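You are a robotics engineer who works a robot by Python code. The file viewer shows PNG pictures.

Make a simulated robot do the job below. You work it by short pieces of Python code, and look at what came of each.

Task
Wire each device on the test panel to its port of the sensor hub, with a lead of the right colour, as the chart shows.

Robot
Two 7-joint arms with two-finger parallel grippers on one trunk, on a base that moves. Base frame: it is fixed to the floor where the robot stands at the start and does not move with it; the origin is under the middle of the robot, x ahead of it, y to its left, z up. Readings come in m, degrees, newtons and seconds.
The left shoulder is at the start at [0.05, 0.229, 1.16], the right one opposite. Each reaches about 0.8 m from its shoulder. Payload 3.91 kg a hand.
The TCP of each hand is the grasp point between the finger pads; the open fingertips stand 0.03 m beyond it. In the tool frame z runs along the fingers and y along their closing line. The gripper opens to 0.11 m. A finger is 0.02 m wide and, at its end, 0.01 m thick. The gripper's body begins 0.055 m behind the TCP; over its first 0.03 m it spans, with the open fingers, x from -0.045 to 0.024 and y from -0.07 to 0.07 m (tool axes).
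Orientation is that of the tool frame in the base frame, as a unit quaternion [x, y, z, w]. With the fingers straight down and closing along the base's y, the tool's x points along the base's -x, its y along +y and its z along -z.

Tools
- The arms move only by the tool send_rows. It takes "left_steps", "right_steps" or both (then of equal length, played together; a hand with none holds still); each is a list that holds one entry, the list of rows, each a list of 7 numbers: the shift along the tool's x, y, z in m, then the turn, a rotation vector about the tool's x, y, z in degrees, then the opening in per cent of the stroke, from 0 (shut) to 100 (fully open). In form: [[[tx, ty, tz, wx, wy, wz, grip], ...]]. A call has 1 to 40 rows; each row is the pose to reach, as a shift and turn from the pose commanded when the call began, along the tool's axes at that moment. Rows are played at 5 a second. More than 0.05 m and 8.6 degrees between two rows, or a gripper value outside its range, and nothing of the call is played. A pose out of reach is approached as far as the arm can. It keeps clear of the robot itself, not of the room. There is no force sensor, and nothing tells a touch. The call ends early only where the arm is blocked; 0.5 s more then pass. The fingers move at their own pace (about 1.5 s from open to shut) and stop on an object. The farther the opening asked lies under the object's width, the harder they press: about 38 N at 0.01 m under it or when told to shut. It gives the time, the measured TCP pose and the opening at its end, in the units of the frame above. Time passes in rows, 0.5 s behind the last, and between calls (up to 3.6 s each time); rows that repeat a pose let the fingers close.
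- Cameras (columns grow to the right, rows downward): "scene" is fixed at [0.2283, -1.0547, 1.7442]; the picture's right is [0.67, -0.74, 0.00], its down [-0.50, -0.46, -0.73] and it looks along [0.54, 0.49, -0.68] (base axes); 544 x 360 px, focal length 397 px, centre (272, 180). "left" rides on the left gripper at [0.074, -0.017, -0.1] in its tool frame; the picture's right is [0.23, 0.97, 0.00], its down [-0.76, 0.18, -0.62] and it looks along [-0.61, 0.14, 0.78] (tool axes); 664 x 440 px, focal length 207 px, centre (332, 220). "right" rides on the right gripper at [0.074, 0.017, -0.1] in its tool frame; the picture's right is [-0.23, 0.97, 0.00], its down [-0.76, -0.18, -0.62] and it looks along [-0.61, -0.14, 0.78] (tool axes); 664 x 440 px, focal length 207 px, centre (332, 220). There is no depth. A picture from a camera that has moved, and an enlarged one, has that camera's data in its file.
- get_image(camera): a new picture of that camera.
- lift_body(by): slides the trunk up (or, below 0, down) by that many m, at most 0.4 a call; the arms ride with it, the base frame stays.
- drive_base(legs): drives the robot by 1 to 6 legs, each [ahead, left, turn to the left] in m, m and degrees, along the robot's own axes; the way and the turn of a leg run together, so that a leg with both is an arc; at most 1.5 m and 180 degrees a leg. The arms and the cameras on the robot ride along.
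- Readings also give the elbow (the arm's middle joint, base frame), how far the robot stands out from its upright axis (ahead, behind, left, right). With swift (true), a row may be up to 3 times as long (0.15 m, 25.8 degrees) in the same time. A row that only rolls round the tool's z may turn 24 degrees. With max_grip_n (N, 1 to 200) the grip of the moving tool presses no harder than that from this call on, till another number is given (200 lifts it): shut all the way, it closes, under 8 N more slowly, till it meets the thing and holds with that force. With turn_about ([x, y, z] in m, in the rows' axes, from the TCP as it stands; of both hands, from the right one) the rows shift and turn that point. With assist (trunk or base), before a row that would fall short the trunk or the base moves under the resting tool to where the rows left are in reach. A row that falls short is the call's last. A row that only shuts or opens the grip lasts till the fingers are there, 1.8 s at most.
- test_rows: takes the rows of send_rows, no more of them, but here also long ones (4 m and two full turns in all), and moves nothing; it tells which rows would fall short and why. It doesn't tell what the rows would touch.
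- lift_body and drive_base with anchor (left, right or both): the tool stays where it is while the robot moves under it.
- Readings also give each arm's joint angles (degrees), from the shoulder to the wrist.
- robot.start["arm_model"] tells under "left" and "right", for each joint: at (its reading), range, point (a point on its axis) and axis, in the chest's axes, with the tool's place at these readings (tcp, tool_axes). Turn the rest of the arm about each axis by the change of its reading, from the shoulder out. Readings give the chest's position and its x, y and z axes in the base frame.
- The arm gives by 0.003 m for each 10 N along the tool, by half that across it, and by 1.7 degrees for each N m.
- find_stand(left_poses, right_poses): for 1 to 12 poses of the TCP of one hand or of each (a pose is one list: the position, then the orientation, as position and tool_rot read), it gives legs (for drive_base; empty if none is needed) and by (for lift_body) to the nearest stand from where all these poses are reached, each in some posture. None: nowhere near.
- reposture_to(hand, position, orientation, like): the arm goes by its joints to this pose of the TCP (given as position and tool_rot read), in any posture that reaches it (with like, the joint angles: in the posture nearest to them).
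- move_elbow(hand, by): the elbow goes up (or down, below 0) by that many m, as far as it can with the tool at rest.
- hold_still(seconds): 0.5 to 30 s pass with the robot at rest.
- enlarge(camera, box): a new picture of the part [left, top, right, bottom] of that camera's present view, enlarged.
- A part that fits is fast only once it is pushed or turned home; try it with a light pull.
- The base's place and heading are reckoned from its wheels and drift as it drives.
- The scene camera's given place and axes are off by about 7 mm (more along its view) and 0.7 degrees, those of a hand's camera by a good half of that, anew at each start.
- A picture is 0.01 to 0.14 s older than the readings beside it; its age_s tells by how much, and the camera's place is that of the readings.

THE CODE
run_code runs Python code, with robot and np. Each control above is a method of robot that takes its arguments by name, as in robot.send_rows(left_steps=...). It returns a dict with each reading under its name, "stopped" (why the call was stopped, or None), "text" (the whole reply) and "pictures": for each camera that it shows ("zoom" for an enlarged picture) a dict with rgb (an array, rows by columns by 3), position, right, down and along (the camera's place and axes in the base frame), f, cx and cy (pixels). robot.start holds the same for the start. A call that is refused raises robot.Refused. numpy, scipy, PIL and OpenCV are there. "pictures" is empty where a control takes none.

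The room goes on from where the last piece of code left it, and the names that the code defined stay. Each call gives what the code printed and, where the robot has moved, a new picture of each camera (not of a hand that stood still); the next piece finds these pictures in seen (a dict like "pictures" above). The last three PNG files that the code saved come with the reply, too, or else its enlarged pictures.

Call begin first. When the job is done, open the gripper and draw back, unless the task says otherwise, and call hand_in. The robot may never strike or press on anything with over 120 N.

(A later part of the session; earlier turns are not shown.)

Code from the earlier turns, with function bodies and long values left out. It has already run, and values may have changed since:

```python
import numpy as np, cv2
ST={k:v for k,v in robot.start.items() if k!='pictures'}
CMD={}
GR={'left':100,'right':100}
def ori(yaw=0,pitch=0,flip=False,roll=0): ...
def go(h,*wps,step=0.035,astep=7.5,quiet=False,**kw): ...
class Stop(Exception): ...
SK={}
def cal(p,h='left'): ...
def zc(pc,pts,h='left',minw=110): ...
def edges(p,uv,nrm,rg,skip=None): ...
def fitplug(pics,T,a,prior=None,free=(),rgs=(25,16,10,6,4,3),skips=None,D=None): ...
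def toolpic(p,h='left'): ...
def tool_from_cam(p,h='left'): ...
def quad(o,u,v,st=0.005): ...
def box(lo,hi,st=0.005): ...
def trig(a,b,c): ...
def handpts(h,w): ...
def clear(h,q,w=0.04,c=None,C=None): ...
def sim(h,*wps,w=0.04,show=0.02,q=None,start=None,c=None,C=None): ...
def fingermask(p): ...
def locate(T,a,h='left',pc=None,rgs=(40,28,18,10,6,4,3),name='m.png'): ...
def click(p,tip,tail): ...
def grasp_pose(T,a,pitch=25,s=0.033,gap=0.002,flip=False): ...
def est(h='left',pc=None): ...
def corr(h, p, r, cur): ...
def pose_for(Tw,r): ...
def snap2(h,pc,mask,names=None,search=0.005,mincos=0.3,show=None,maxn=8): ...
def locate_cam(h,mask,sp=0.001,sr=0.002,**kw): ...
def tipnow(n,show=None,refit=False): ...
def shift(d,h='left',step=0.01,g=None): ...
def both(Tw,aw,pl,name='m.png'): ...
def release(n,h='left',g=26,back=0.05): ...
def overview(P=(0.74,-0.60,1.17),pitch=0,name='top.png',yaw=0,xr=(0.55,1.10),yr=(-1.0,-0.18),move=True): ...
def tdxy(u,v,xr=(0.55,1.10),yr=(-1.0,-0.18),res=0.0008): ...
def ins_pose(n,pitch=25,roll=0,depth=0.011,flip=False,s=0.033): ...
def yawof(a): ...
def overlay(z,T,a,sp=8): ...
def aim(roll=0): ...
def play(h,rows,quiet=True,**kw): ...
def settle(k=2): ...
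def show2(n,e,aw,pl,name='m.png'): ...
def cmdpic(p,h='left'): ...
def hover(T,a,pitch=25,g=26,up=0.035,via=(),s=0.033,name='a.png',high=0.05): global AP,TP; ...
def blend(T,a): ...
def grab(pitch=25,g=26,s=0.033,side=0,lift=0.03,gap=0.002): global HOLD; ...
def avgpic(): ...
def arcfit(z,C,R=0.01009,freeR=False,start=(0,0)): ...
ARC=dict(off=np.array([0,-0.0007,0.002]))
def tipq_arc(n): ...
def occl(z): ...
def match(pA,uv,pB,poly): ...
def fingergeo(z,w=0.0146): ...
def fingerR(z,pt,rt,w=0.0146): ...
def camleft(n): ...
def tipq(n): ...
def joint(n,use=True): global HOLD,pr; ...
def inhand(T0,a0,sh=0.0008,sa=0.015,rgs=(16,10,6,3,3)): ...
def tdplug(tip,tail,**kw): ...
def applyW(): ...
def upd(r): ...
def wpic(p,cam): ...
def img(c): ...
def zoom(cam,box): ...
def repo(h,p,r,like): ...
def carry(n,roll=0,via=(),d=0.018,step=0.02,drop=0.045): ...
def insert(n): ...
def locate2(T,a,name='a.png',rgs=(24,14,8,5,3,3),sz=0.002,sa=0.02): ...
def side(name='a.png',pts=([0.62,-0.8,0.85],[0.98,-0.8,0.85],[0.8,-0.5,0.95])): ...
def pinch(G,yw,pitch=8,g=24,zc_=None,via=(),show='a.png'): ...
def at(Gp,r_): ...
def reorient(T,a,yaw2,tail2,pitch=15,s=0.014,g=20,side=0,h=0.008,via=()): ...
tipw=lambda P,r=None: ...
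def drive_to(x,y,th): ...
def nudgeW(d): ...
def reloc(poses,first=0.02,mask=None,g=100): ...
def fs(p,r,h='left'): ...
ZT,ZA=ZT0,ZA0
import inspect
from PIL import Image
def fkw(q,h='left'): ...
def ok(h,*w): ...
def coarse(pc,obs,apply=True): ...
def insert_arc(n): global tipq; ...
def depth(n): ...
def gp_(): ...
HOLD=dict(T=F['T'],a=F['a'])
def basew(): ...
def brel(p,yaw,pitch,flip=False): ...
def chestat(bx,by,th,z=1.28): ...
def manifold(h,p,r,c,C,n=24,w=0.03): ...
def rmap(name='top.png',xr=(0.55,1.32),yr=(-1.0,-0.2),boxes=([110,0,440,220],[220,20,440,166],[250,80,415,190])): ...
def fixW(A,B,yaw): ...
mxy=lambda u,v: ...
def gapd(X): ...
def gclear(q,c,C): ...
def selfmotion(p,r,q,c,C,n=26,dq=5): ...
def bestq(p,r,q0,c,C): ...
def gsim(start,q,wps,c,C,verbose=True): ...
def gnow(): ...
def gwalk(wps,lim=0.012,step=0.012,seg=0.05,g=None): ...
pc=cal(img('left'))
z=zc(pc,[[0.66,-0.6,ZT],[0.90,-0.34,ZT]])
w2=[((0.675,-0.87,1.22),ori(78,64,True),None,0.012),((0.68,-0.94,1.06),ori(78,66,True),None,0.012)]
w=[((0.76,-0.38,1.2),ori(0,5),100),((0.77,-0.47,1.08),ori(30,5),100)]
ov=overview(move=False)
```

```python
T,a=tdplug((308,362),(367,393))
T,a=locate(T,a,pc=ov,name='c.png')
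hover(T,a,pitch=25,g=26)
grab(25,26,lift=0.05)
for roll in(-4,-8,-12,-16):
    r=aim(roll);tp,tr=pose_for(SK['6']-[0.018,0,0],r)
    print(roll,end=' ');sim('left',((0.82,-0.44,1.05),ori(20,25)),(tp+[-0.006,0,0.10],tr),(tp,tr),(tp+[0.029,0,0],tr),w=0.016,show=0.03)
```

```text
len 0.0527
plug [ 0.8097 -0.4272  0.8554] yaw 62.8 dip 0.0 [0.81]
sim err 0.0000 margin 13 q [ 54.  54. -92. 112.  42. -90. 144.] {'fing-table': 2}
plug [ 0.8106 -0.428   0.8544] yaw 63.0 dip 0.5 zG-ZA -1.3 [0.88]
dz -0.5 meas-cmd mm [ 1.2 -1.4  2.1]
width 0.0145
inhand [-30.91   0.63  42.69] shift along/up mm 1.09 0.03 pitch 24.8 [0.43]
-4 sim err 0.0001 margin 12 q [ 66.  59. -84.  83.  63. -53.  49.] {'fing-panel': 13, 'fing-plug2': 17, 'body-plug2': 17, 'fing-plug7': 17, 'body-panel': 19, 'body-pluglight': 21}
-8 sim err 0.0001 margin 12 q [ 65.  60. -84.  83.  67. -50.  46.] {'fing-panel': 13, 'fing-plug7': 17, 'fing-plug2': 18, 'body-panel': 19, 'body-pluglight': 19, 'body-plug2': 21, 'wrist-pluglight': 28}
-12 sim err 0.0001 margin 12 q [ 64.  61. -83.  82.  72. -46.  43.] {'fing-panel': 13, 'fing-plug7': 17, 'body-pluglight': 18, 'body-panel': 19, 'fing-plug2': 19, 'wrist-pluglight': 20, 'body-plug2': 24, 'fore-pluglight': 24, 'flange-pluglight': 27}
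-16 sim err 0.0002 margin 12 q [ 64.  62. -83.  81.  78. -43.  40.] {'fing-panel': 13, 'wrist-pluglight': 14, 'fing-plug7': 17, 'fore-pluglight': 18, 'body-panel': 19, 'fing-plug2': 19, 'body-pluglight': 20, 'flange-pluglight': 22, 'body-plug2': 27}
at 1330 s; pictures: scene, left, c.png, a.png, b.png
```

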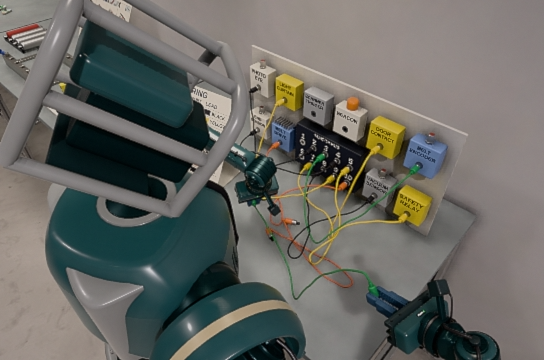

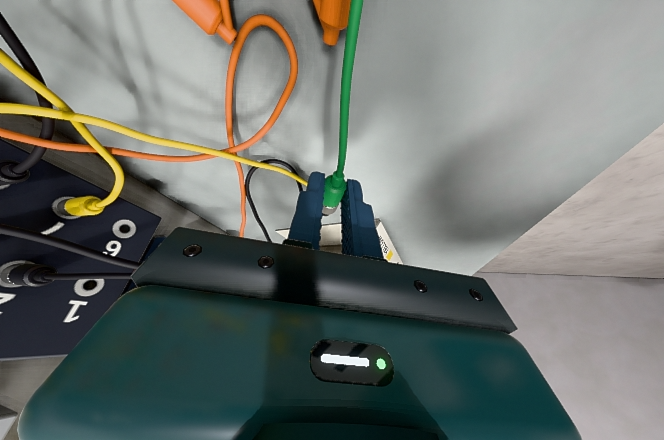

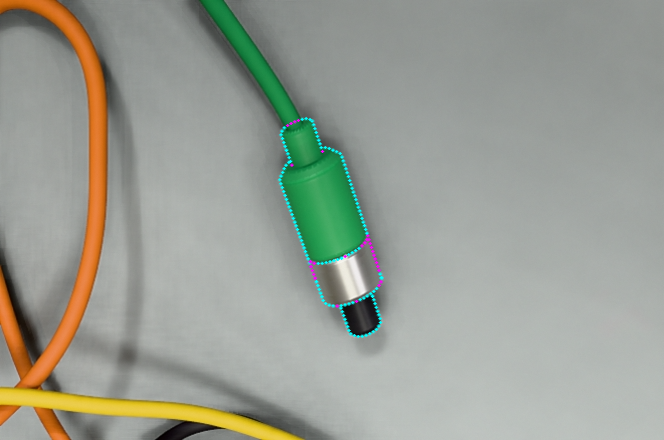

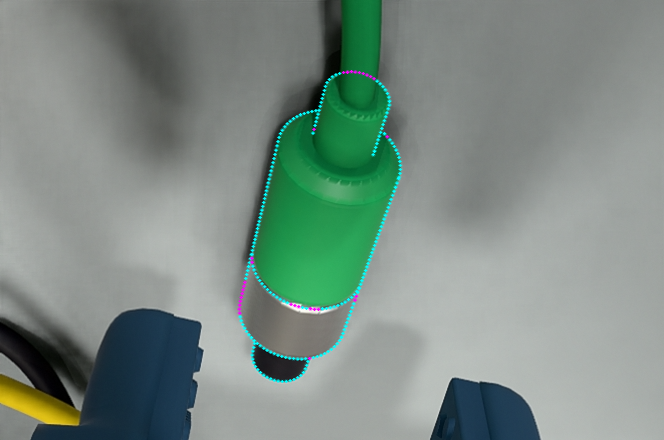

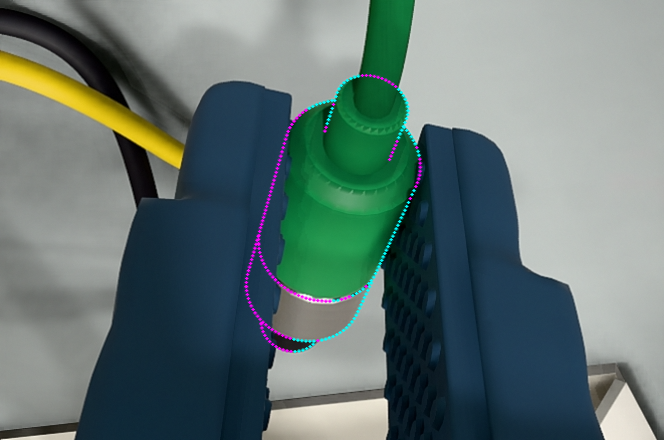

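```python
RV6=((0.745,-0.79,1.03),ori(62,70,True))
sim('right',RV6,show=0.08);ok('right',RV6)
go('left',((0.80,-0.45,1.00),ori(35,25)),step=0.015,quiet=True)
go('right',RV6,step=0.015,quiet=True)
r=aim(-6);tp,tr=pose_for(SK['6']-[0.016,0,0],r)
via=[((0.87,-0.44,1.06),ori(5,25)),(tp+[-0.012,0,0.105],tr),(tp+[-0.004,0,0.07],tr,None,0.01)]
ok('left',*via)
carry('6',roll=-6,via=via,d=0.016,drop=0.04,step=0.012)
settle();e,aw,pl,_=tipq('6');show2('6',e,aw,pl)
```

```text
sim err 0.0002 margin 29 q [ 44.  49. -72. 114. -83.  21. -44.] {}
sim err 0.0002 margin 14 q [ 65.  59. -83.  83.  65. -51.  47.] {'fing-panel': 13, 'fing-plug7': 17, 'fing-plug2': 18, 'body-panel': 19, 'body-plug2': 19}
  tip [-16.82   0.64  -0.73] [ 0.  -0.1] lag [-0.7  0.5 -0.6] arc1.11 0.02
at 1340 s; pictures: scene, right, left, m.png
```

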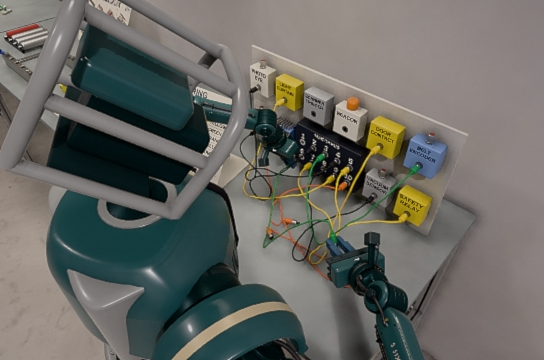

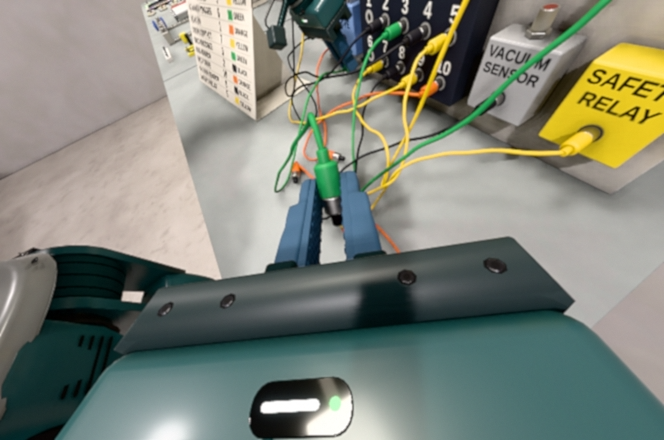

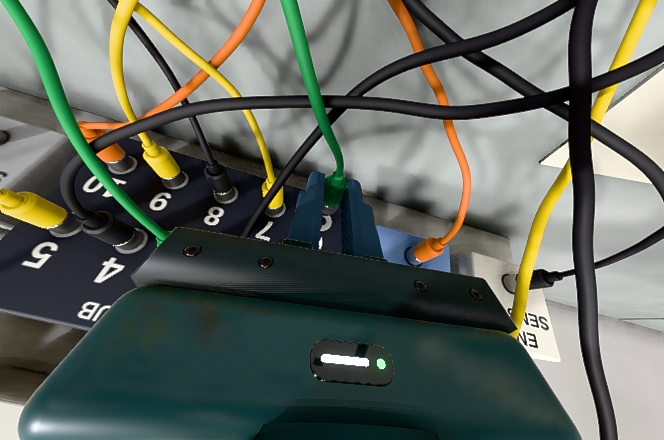

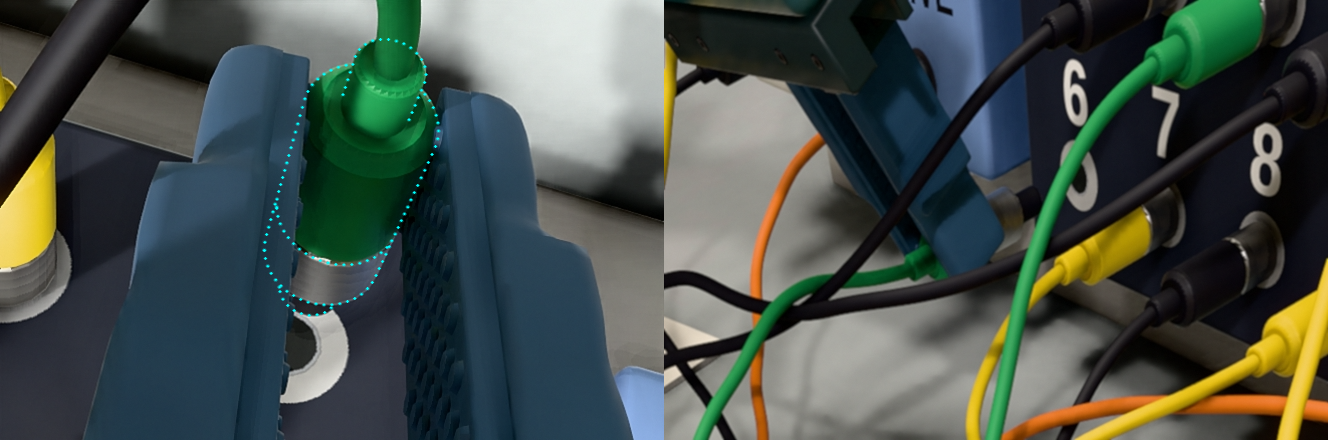

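```python
exec(inspect.getsource(tipq_arc).replace('abs(alt[0]-e[0])<0.003','abs(alt[0]-e[0])<(0.003 if e[0]<0.008 else 0.006)'),globals())
r=CMD['left'][1];HOLD=dict(T=HOLD['T']+r.inv().apply([-0.0005,0,0.0004]),a=HOLD['a'])
ARC['off']=np.zeros(3)
insert_arc('6')
```

```text
tip [-16.99   0.66  -0.5 ] plane [-16.99   0.66  -0.5 ] [-0. -0.] lag [-0.3  0.6 -0.8] 55 0.017
  tip [-4.15 -1.52 -0.33] plane [-4.15 -1.52 -0.33] [-0.1  0. ] lag [-0.5 -0.9 -1.1] 59 0.014
  tip [-3.34 -0.66  0.71] plane [-3.34 -0.66  0.71] [ 0. -0.] lag [ 0.3 -0.9 -0.2] 54 0.015
  tip [-3.14  0.23 -1.28] plane [-3.14  0.23 -1.28] [-0. -0.] lag [ 0.5 -0.4 -1.8] 51 0.016
  tip [-3.21 -0.61  0.11] plane [-3.21 -0.61  0.11] [-0. -0.] lag [ 0.5 -1.1 -1.1] 54 0.014
  tip [ 2.68 -0.05 -0.  ] plane [ 3.59 -0.01 -0.53] [-0.1 -0.2] lag [-1.8 -0.8 -1.1] 50 0.018
  tip [11.31  0.01  0.  ] plane [13.6   0.12 -1.41] [-0.2 -0.7] lag [-6.4 -0.6 -0.7] 32 0.016
  tip [11.2  -0.09 -0.01] plane [10.45 -0.13  0.44] [0.1 0.1] lag [ 2.2 -0.8 -1.4] 33 0.017
6 seated, depth 11.31, under pull 11.20
at 1350 s; pictures: scene, left, m.png
```

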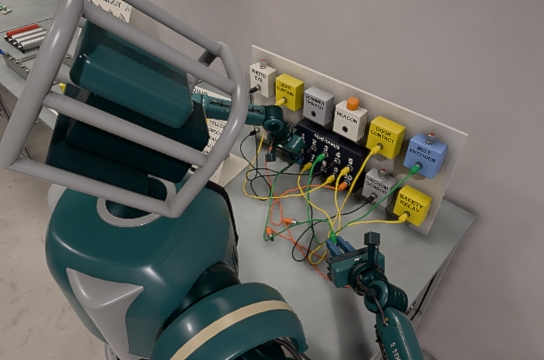

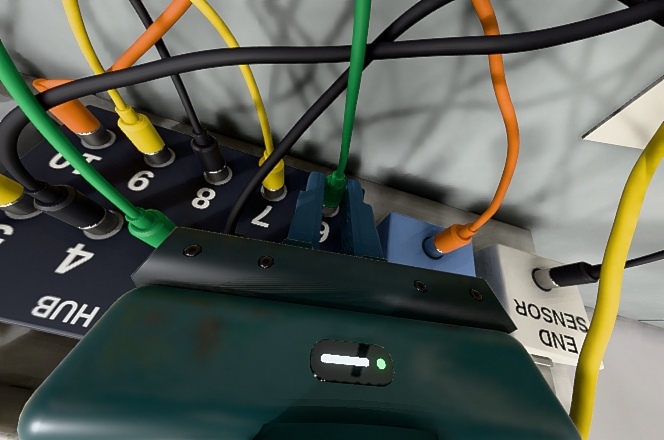

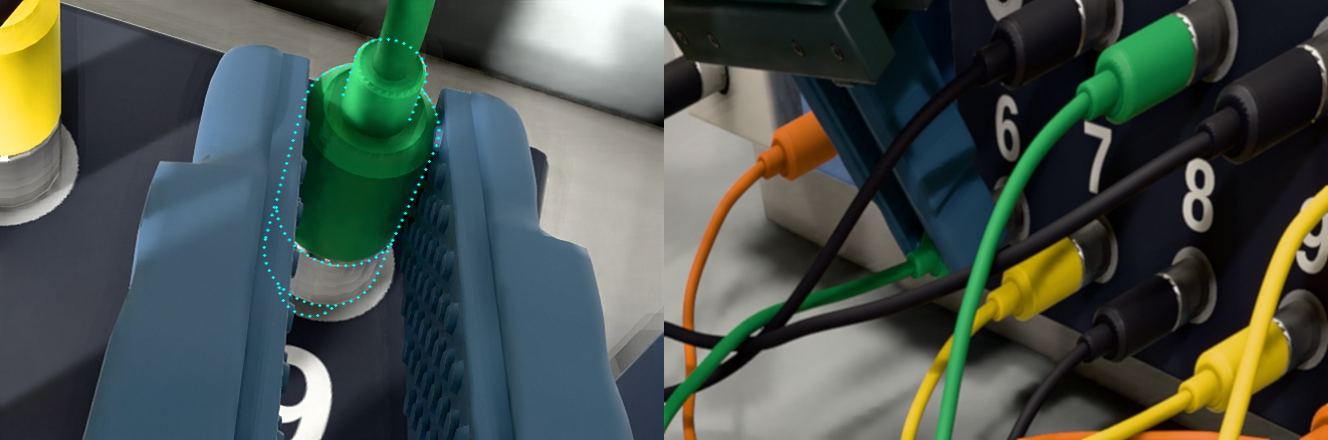

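```python
release('6',g=24,back=0.06)
w=[((0.90,-0.45,1.07),ori(0,22),24,0.015),((0.80,-0.50,1.15),ori(-5,0),100)]
sim('left',*w,w=0.03,show=0.04);ok('left',*w);go('left',*w,quiet=True)
ov=overview(P=(0.77,-0.58,1.16),yaw=-5,pitch=-5)
```

```text
sim err 0.0000 margin 13 q [  86.   66.  -74.  120.   95. -102.   64.] {'fing-plug2': 17, 'body-pluglight': 29}
at 1356 s; pictures: scene, left, top.png
```

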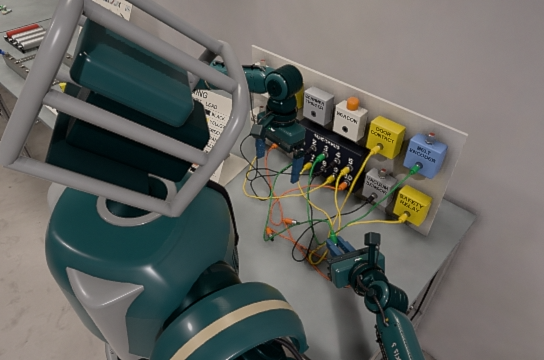

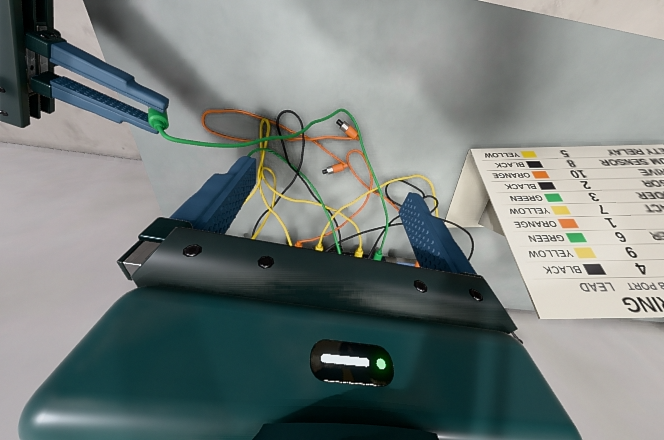

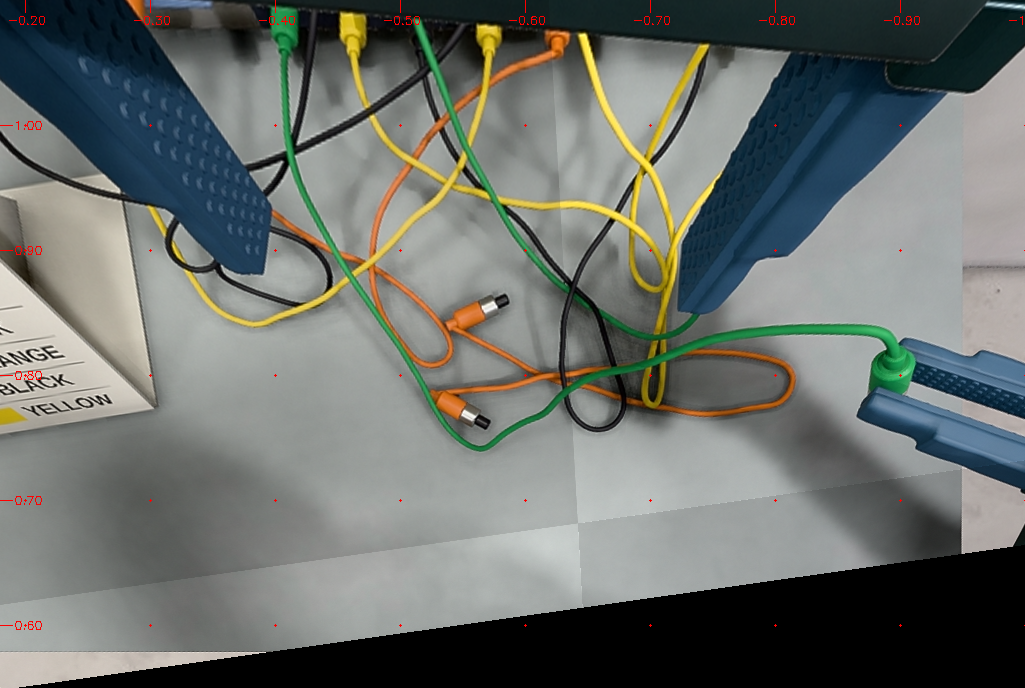

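```python
T,a=tdplug((508,298),(448,329))
T,a=locate(T,a,pc=ov,name='b.png')
hover(T,a,pitch=23,g=21,s=0.032,via=[((0.80,-0.54,1.08),ori(-40,15),21)])
```

```text
len 0.0535
plug [ 0.8602 -0.5859  0.8555] yaw -64.7 dip 0.1 [0.95]
sim err 0.0001 margin 14 q [ 56.  60. -89. 103.  67. -43.  -3.] {'fing-table': 2}
plug [ 0.8583 -0.5882  0.856 ] yaw -64.8 dip -0.1 zG-ZA 0.5 [0.79]
at 1360 s; pictures: scene, left, b.png, a.png
```

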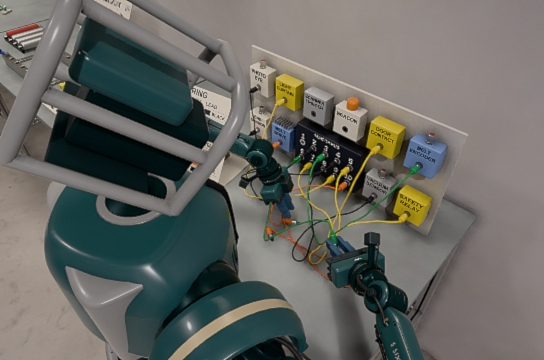

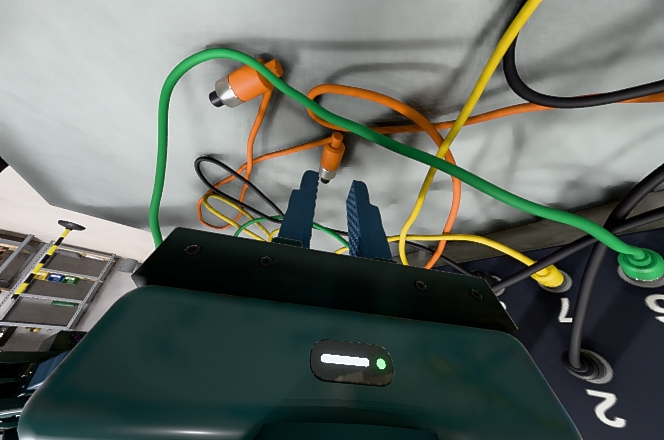

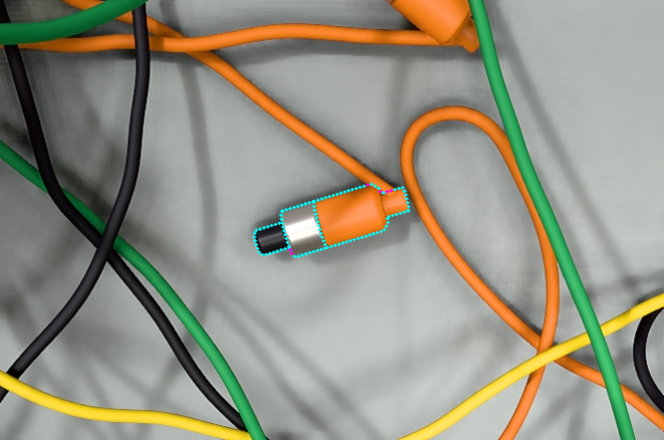

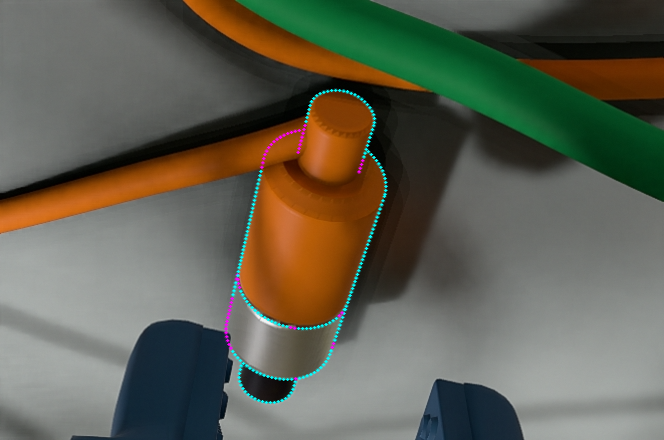

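```python
grab(23,21,s=0.031,side=0.001,lift=0.04)
for roll in(0,4,8,12):
    r=aim(roll);tp,tr=pose_for(SK['1']-[0.018,0,0],r)
    print(roll,end=' ');sim('left',((0.84,-0.52,1.02),ori(-30,23)),((0.90,-0.46,1.07),ori(0,23)),(tp+[-0.006,0,0.045],tr),(tp,tr),(tp+[0.029,0,0],tr),w=0.016,show=0.03)
```

```text
dz 0.2 meas-cmd mm [ 0.8 -2.4  3.8]
width 0.0151
inhand [-25.13   0.62  37.3 ] shift along/up mm -4.24 1.28 pitch 22.9 [0.15]
0 sim err 0.0001 margin 20 q [ 69.  58. -77.  84.  63. -67.  45.] {'fing-panel': 6, 'body-panel': 8, 'body-pluglight': 12, 'fing-plug2': 17}
4 sim err 0.0001 margin 20 q [ 70.  56. -78.  84.  60. -70.  46.] {'fing-panel': 6, 'body-panel': 8, 'fing-plug2': 17, 'body-pluglight': 21}
8 sim err 0.0000 margin 20 q [ 70.  54. -79.  84.  57. -73.  47.] {'fing-panel': 6, 'body-panel': 8, 'fing-plug2': 16, 'body-pluglight': 27}
12 sim err 0.0000 margin 20 q [ 71.  53. -81.  84.  54. -76.  48.] {'fing-panel': 6, 'body-panel': 8, 'fing-plug2': 14}
at 1363 s; pictures: scene, left, b.png
```

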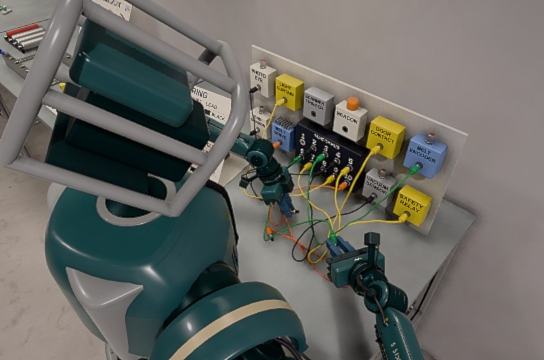

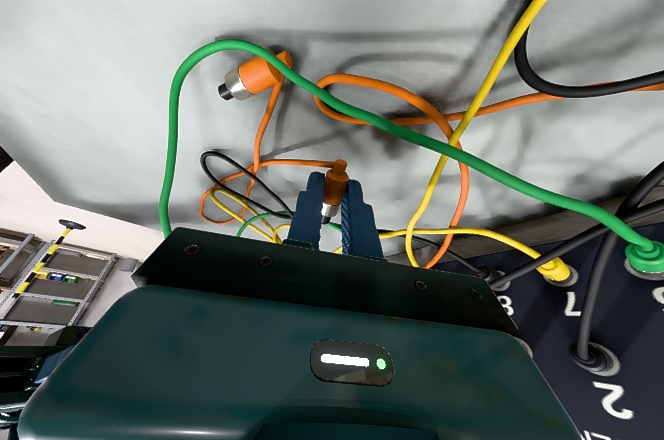

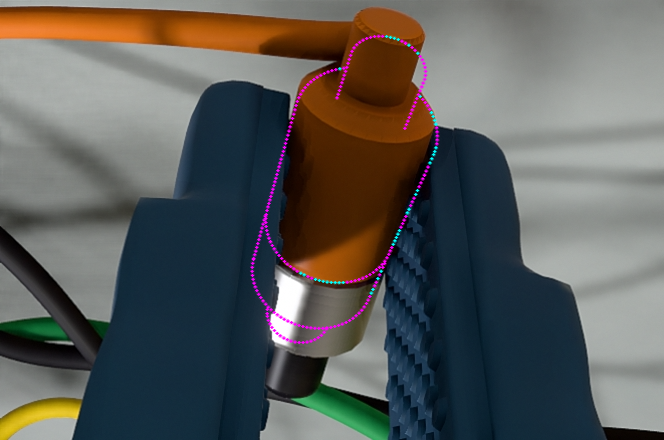

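```python
zt=toolpic(zoom('left',[277,150,397,235]));best=[]
pri_=lambda T,a:[(T[1]-0.0006)/2e-4,(a[1]-0.001)/0.01]
for pit in(0,6,12,18):
    for dz in(0.027,0.031,0.035):
        a0=np.array([-np.cos(np.radians(pit)),0.001,np.sin(np.radians(pit))]);T0=np.array([0,0.0006,dz])+0.030*a0
        F=fitplug([zt],T0,a0,prior=pri_,rgs=(30,20,12,6,3,3),skips=[fingergeo(zt)]);best.append(F)
best.sort(key=lambda F:-F['q'][0])
for F in best[:5]: print((F['T']*1000).round(1),'pitch %.1f'%np.degrees(np.arctan2(F['a'][2],-F['a'][0])),'ay %.3f'%F['a'][1],'z at x=0 %.1f'%((F['T'][2]-F['T'][0]/F['a'][0]*F['a'][2])*1000),F['q'])
Image.fromarray(best[0]['vis'][0]).save('b.png')
```

```text
[-28.7   0.2  27.8] pitch 2.7 ay -0.010 z at x=0 26.5 [0.61]
[-28.7   0.2  27.8] pitch 2.7 ay -0.010 z at x=0 26.5 [0.61]
[-28.7   0.2  27.8] pitch 2.7 ay -0.010 z at x=0 26.5 [0.61]
[-28.7   0.2  27.8] pitch 2.7 ay -0.010 z at x=0 26.5 [0.61]
[-28.7   0.2  27.8] pitch 2.7 ay -0.010 z at x=0 26.5 [0.61]
at 1363 s; pictures: b.png
```

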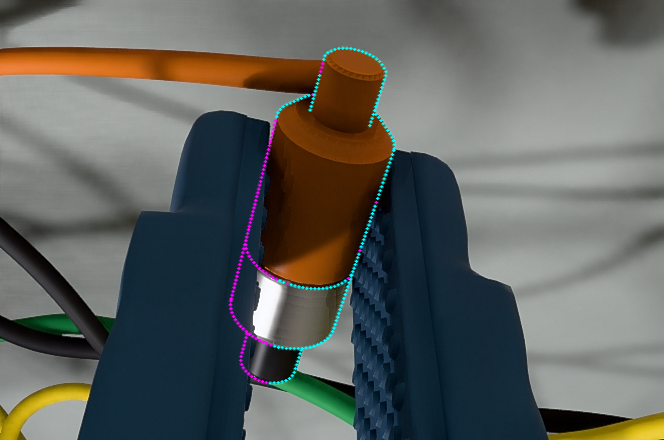

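```python
HOLD=dict(T=best[0]['T'],a=best[0]['a'])
def place_pose(tip,yaw):
    pit=np.degrees(np.arctan2(HOLD['a'][2],-HOLD['a'][0]));return pose_for([tip[0],tip[1],ZA+0.0006],ori(yaw,pit))
pp,rp=place_pose((0.785,-0.405),68)
w=[(CMD['left'][0]+[0,0,0.05],None,None,0.012),((0.82,-0.50,0.98),ori(0,10),None,0.012),(pp+[0,0,0.08],rp,None,0.012),(pp+[0,0,0.01],rp,None,0.012),(pp,rp,None,0.004)]
w[0]=(w[0][0],CMD['left'][1],None,0.012)
sim('left',*w,w=0.02,show=0.03);ok('left',*w)
go('left',*w,astep=6);settle()
go('left',(None,None,24),quiet=True);shift([0,0,0.05],step=0.012)
go('left',((0.775,-0.45,1.02),ori(50,8),60),quiet=True);upd(robot.hold_still(seconds=0.8))
pc=cal(img('left'))
```

```text
sim err 0.0002 margin 22 q [ 49.  70. -85. 113.  61. -68. 131.] {'fing-table': 5}
left at [ 0.7742 -0.4318  0.8833] err mm [0.2275 1.0804 0.7165] ang 0.32 w 0.015 q [49.1, 70.6, -83.5, 113.3, 61.6, -68.1, 130.8] t 1371.0
at 1376 s; pictures: scene, left
```

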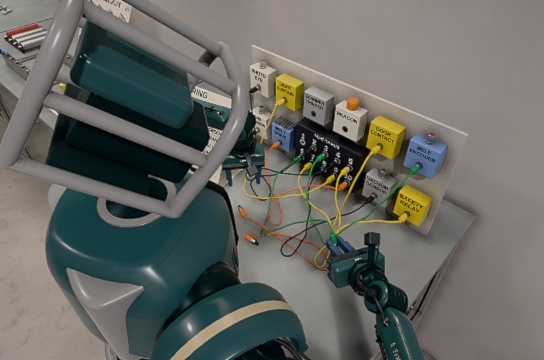

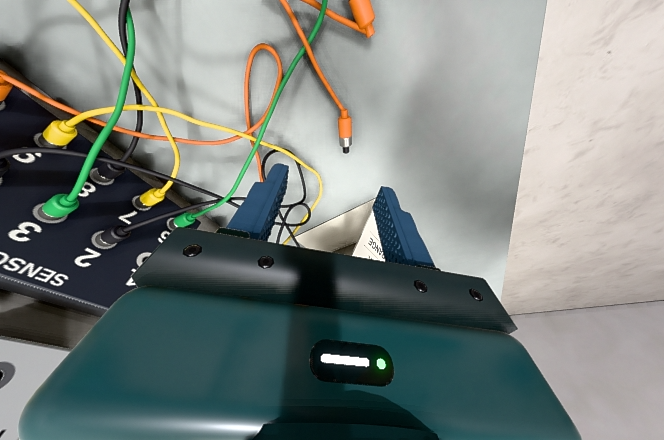

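```python
T,a=click(pc,(346,151),(345,110))
T,a=locate(T,a,name='c.png')
hover(T,a,pitch=24,g=26)
grab(24,26,lift=0.05)
```

```text
len 0.0508
plug [ 0.786  -0.4041  0.8554] yaw 68.1 dip 0.2 [0.8]
sim err 0.0000 margin 15 q [ 51.  59. -90. 116.  43. -90. 148.] {'fing-table': 2}
plug [ 0.7862 -0.4032  0.8564] yaw 68.2 dip 0.4 zG-ZA 0.7 [0.8]
dz 0.3 meas-cmd mm [-0.1 -0.5  0. ]
width 0.0151
inhand [-28.45   0.59  40.72] shift along/up mm -1.90 0.10 pitch 24.2 [0.45]
at 1382 s; pictures: scene, left, c.png, a.png, b.png
```

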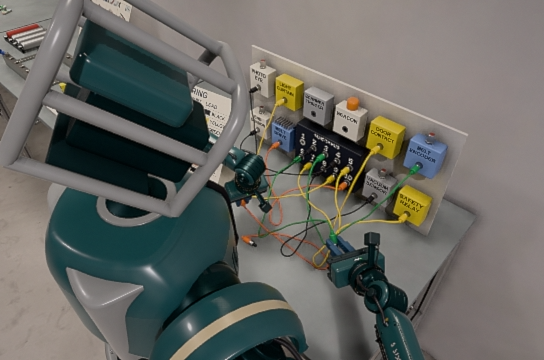

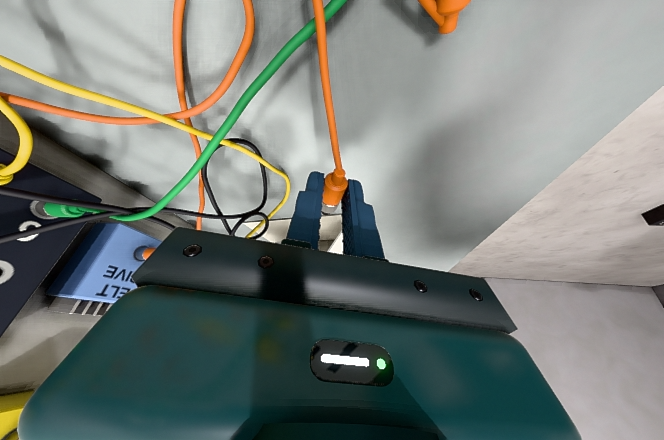

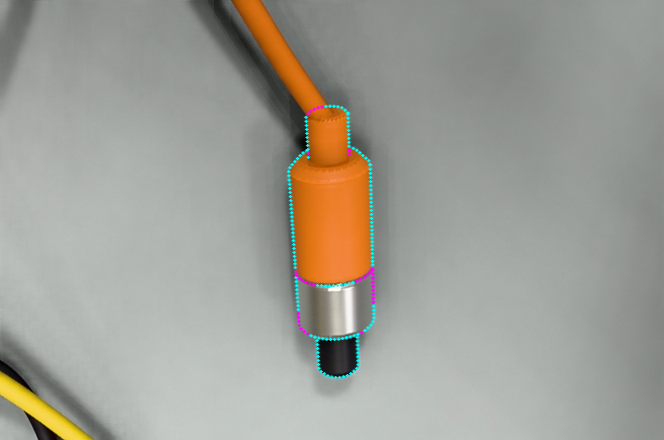

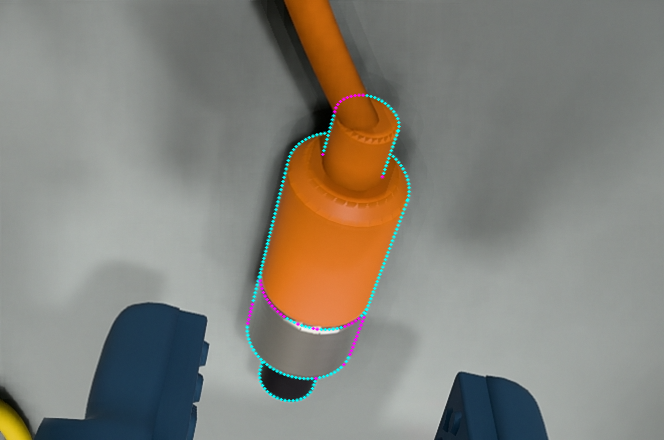

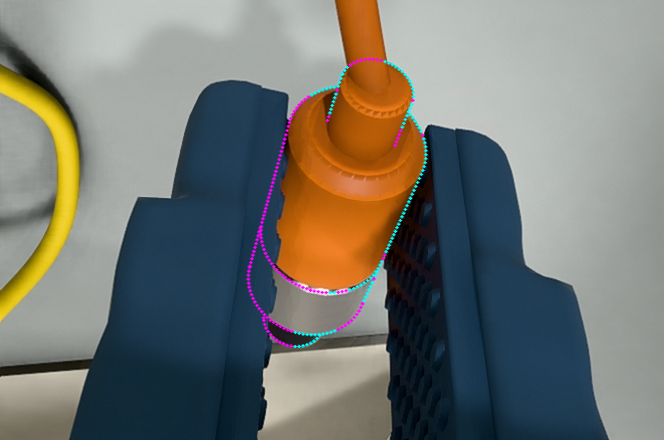

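```python
r=aim(6);tp,tr=pose_for(SK['1']-[0.017,0,0],r)
via=[((0.80,-0.45,1.00),ori(35,24)),((0.88,-0.45,1.07),ori(5,24)),(tp+[-0.014,0,0.055],tr)]
ok('left',*via)
carry('1',roll=6,via=via,d=0.017,drop=0.03,step=0.012)
ARC['off']=np.zeros(3)
settle();e,aw,pl,_=tipq('1');show2('1',e,aw,pl)
```

```text
sim err 0.0002 margin 13 q [ 72.  57. -82.  87.  58. -70.  49.] {'fing-panel': 10, 'body-panel': 15, 'fing-plug2': 17}
no landmark
Traceback (most recent call last):
  File "code229", line 6, in <module>
    settle();e,aw,pl,_=tipq('1');show2('1',e,aw,pl)
                       ~~~~^^^^^
  File "code66", line 22, in tipq
    pl,info,rms=camleft(n);pt,rt=tool_from_cam(pl);Tw=pt+rt.apply(HOLD['T']);aw=rt.apply(HOLD['a'])
                ~~~~~~~^^^
  File "code66", line 19, in camleft
    if not obs: print('no landmark');raise Stop()
                                     ^^^^^^^^^^^^
Stop
at 1389 s; pictures: scene, left, 2337_zoom.png
```

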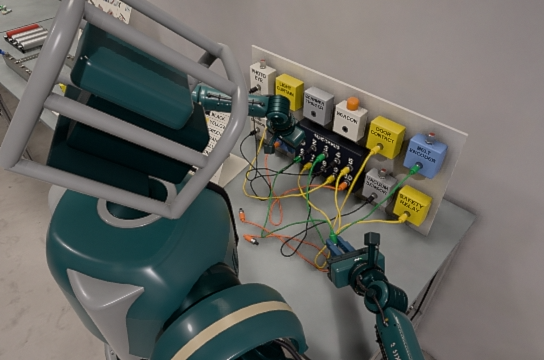

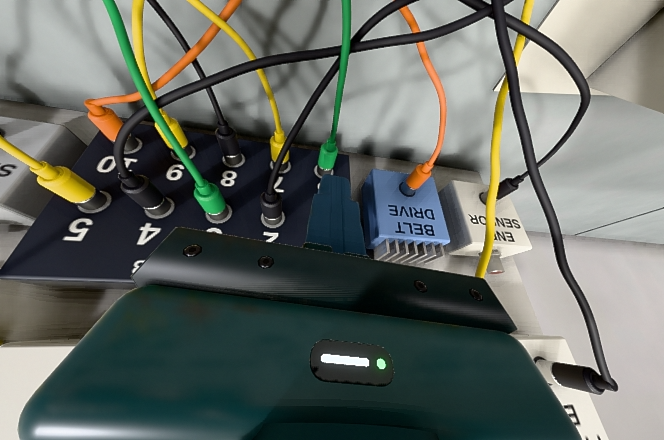

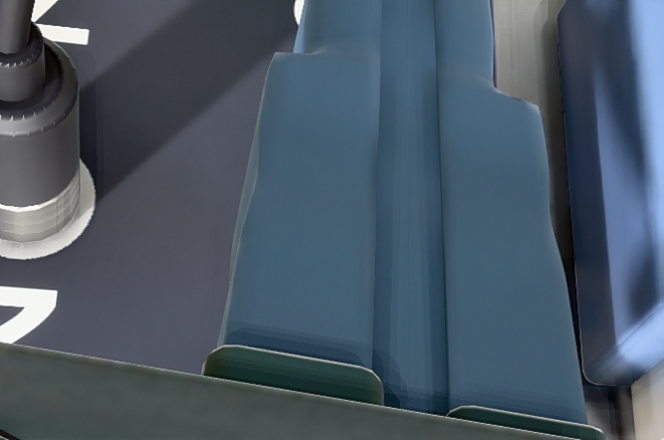

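```python
print(ST['left_width'],ST['right_width'],GR)
w=[(tp+[-0.03,0,0.05],tr,0,0.015),((0.86,-0.45,1.09),ori(0,20),30),((0.79,-0.52,1.14),ori(-5,0),100)]
sim('left',*w,w=0.03,show=0.03);ok('left',*w);go('left',*w,quiet=True)
ov=overview(P=(0.76,-0.56,1.15),yaw=-5,pitch=-5)
```

```text
0.0002 0.0146 {'left': 0, 'right': 0}
sim err 0.0000 margin 13 q [  85.   63.  -73.  121.   94. -102.   69.] {'fing-plug2': 13}
at 1393 s; pictures: scene, left, top.png
```

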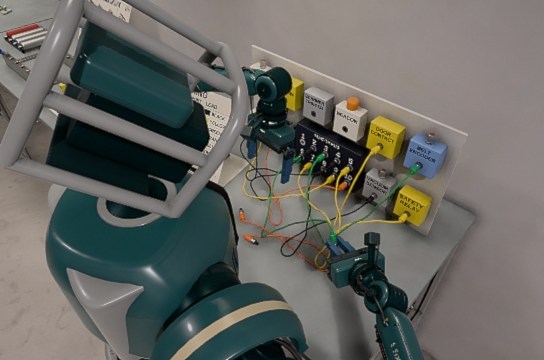

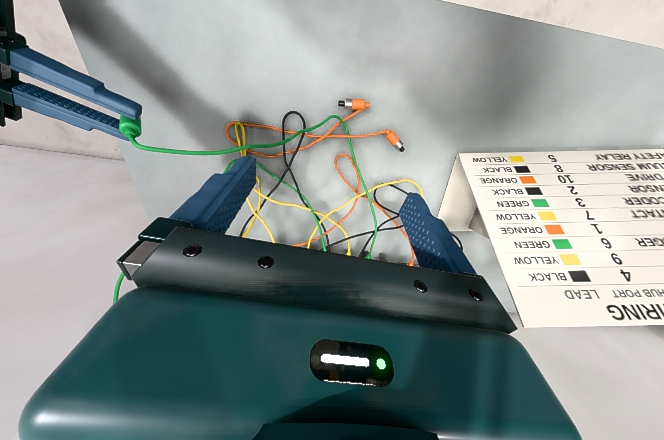

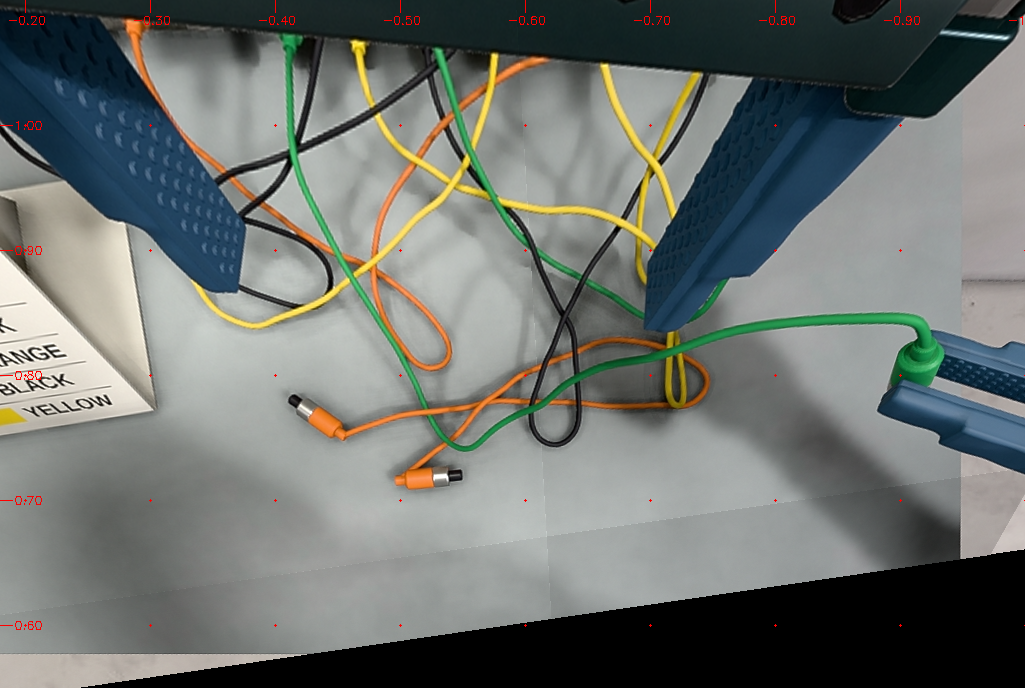

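```python
T,a=tdplug((290,397),(346,437))
T,a=locate(T,a,pc=ov,name='c.png')
hover(T,a,pitch=21,g=26,via=[((0.77,-0.47,1.05),ori(30,12),40)])
grab(21,26,s=0.0335,lift=0.012,gap=0.0008)
for k in range(3):
    upd(robot.hold_still(seconds=1.0));print(ST['left_width'],end=' ');F=inhand(HOLD['T'],HOLD['a'],sh=0.003,sa=0.1)
Image.fromarray(F['vis'][0]).save('b.png')
```

```text
len 0.0545
plug [ 0.7809 -0.4141  0.8555] yaw 54.6 dip 0.1 [0.79]
sim err 0.0000 margin 10 q [ 55.  62. -97. 121.  40. -83. 140.] {'fing-table': 2}
plug [ 0.7825 -0.4157  0.8564] yaw 54.7 dip 0.3 zG-ZA 0.7 [0.84]
dz 0.3 meas-cmd mm [ 1.5 -0.6  1.3]
width 0.0148
inhand [-28.62   0.56  38.25] shift along/up mm -2.54 -0.78 pitch 21.1 [0.49]
0.0148 inhand [-28.71   0.58  38.39] shift along/up mm 0.13 -0.10 pitch 21.0 [0.5]
0.0148 inhand [-28.72   0.58  38.4 ] shift along/up mm 0.15 -0.11 pitch 21.0 [0.5]
0.0148 inhand [-28.72   0.58  38.4 ] shift along/up mm 0.14 -0.10 pitch 21.0 [0.51]
at 1402 s; pictures: scene, left, c.png, a.png, b.png
```

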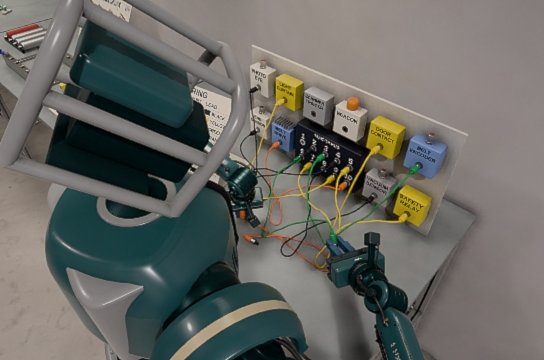

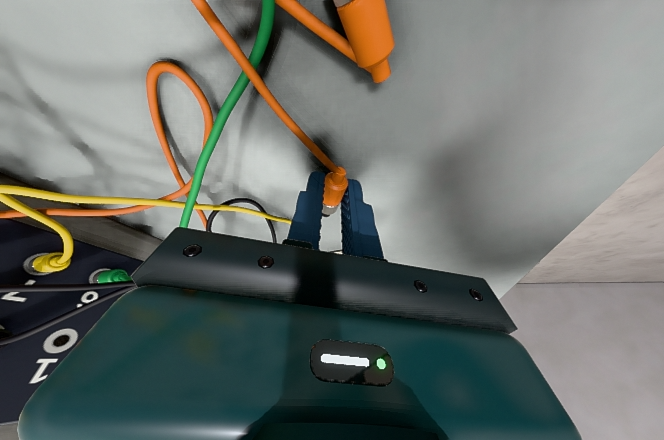

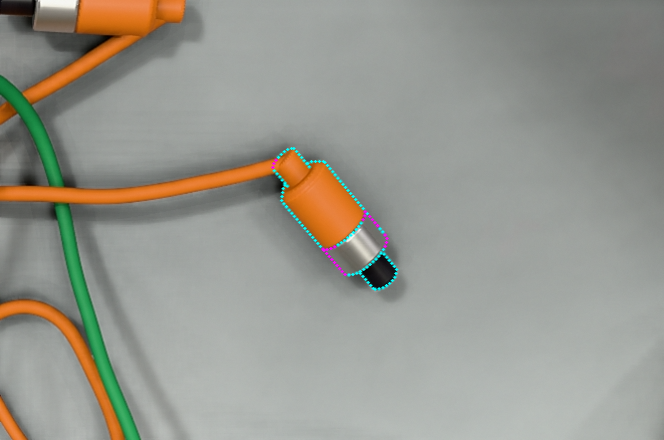

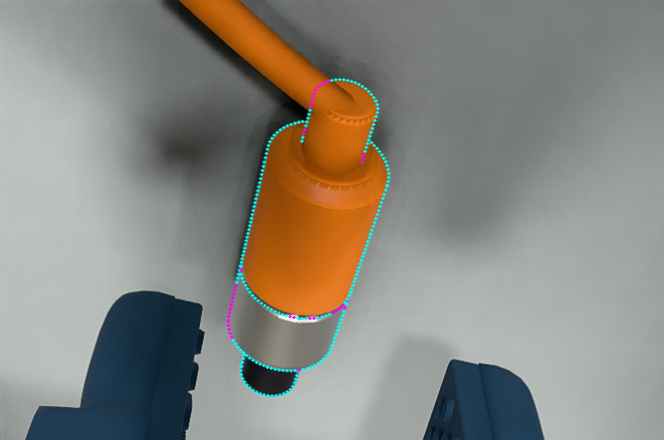

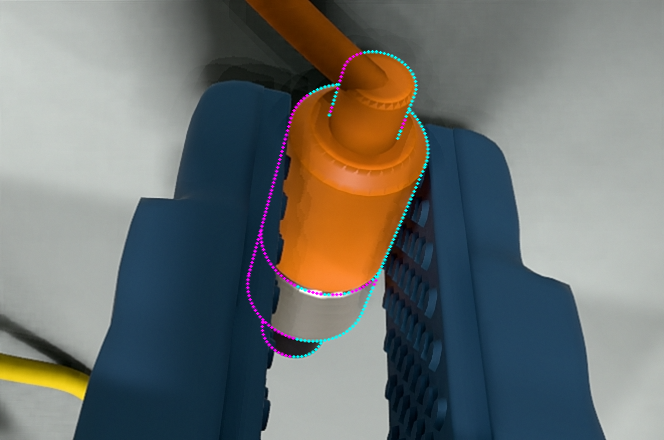

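```python
HOLD=dict(T=F['T'],a=F['a'])
r=aim(6);tp,tr=pose_for(SK['1']-[0.017,0,0],r)
def chk():
    F=inhand(HOLD['T'],HOLD['a'],sh=0.003,sa=0.1);print(ST['left_width'])
    if ST['left_width']<0.013 or np.linalg.norm(F['T']-HOLD['T'])>0.0015: Image.fromarray(F['vis'][0]).save('b.png');raise Stop()
for wp in [(CMD['left'][0]+[0,0,0.04],CMD['left'][1]),((0.80,-0.45,1.00),ori(30,21)),((0.88,-0.45,1.07),ori(5,21))]:
    ok('left',wp);go('left',wp,step=0.012,astep=4,quiet=True);chk()
carry('1',roll=6,via=[(tp+[-0.014,0,0.055],tr)],d=0.017,drop=0.03,step=0.012);chk()
ARC['off']=np.zeros(3)
settle();e,aw,pl,_=tipq('1');show2('1',e,aw,pl)
```

```text
inhand [-29.08   0.63  38.81] shift along/up mm 0.48 -0.25 pitch 20.9 [0.48]
0.0148
inhand [-29.     0.64  38.58] shift along/up mm 0.33 -0.07 pitch 20.9 [0.51]
0.0148
inhand [-28.68   0.63  38.17] shift along/up mm -0.11 0.20 pitch 21.0 [0.52]
0.0148
sim err 0.0002 margin 32 q [ 77.  56. -88.  84.  64. -70.  48.] {'body-panel': 8, 'fing-panel': 9, 'fing-plug2': 17}
inhand [-28.6    0.62  38.08] shift along/up mm -0.23 0.26 pitch 20.9 [0.48]
0.0148
  tip [-16.32   0.6   -1.24] [0.2 0.1] lag [ 0.1  0.9 -1. ] arc1.34 0.03
at 1411 s; pictures: scene, left, m.png
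```

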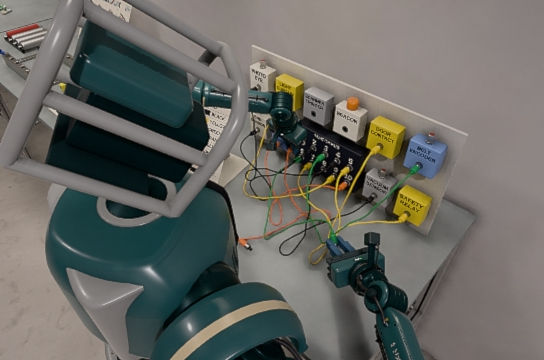

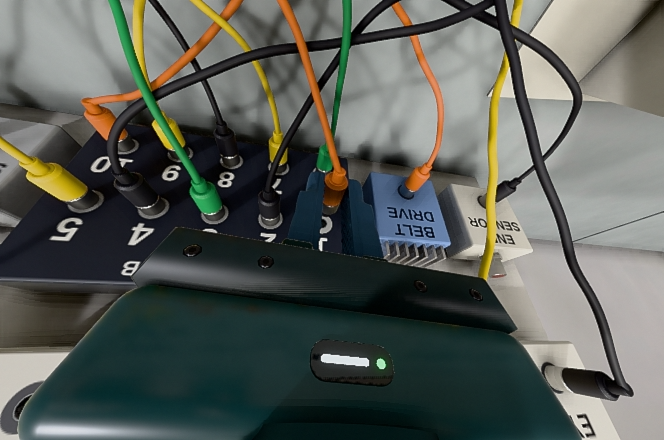

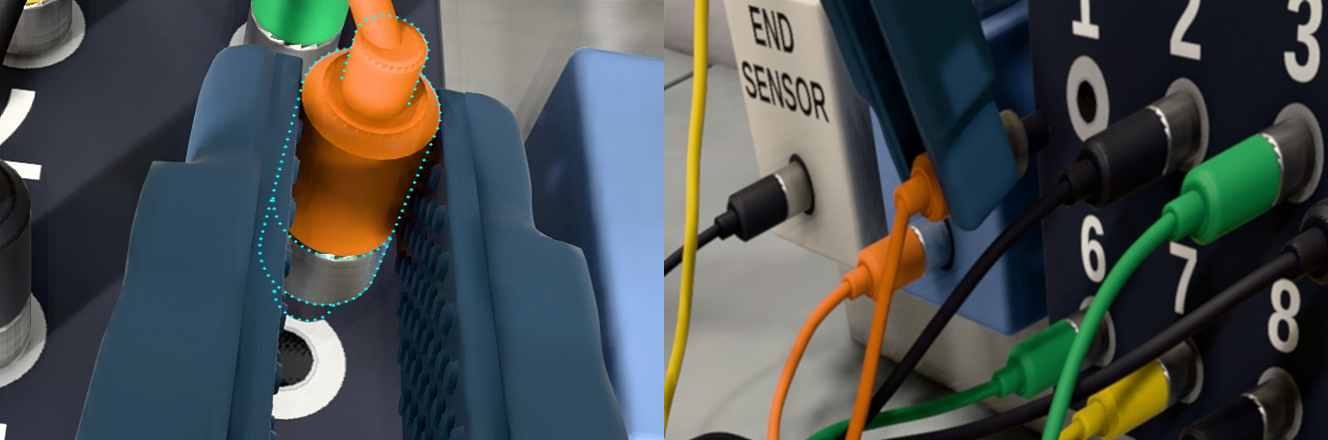

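```python
H0=dict(HOLD)
try: good=joint('1')
except Exception as ex: print('joint failed',ex);good=False
d=CMD['left'][1].apply(HOLD['T']-H0['T']);print(d*1000)
if not good or np.abs(d).max()>0.0013:
    HOLD=dict(T=H0['T']+CMD['left'][1].inv().apply([-0.0005,0,0.0004]),a=H0['a']);print('bias only')
ARC['off']=np.zeros(3)
insert_arc('1')
```

```text
tip [-16.29   0.75  -1.11] [0.2 0.1] lag [ 0.2  1.  -0.9] arc1.31 0.03
right pnp ['1'] [-1.3  1.3  0.7] [ 0.02 -0.06 -0.07] 0.05
joint [-16.64   0.73  -0.75] [0.3 0.2] [0.47, 0.29]
[-0.3498 -0.0175  0.3605]
  tip [-16.17   0.81  -1.01] plane [-16.17   0.81  -1.01] [0.3 0.2] lag [ 0.6  1.1 -1.2] 59 0.017
  tip [-5.   -0.16  0.94] plane [-5.   -0.16  0.94] [-0.2  0. ] lag [-0.4  1.2 -0.2] 54 0.01
  tip [-4.91 -0.1  -0.29] plane [-4.91 -0.1  -0.29] [-0.2  0.1] lag [-0.3  1.1 -1. ] 57 0.011
  tip [ 2.88 -0.08 -0.02] plane [ 3.64  0.06 -0.5 ] [-0.1 -0. ] lag [-2.4  1.  -0.8] 38 0.016
  tip [11.15 -0.01 -0.  ] plane [13.52  0.45 -1.63] [ 0.  -0.6] lag [-7.4  1.  -0.3] 30 0.018
  tip [11.   -0.12 -0.03] plane [10.54 -0.2   0.27] [-0.2  0.2] lag [ 1.4  1.1 -0.9] 31 0.013
1 seated, depth 11.15, under pull 11.00
at 1419 s; pictures: scene, left, j.png, m.png
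```

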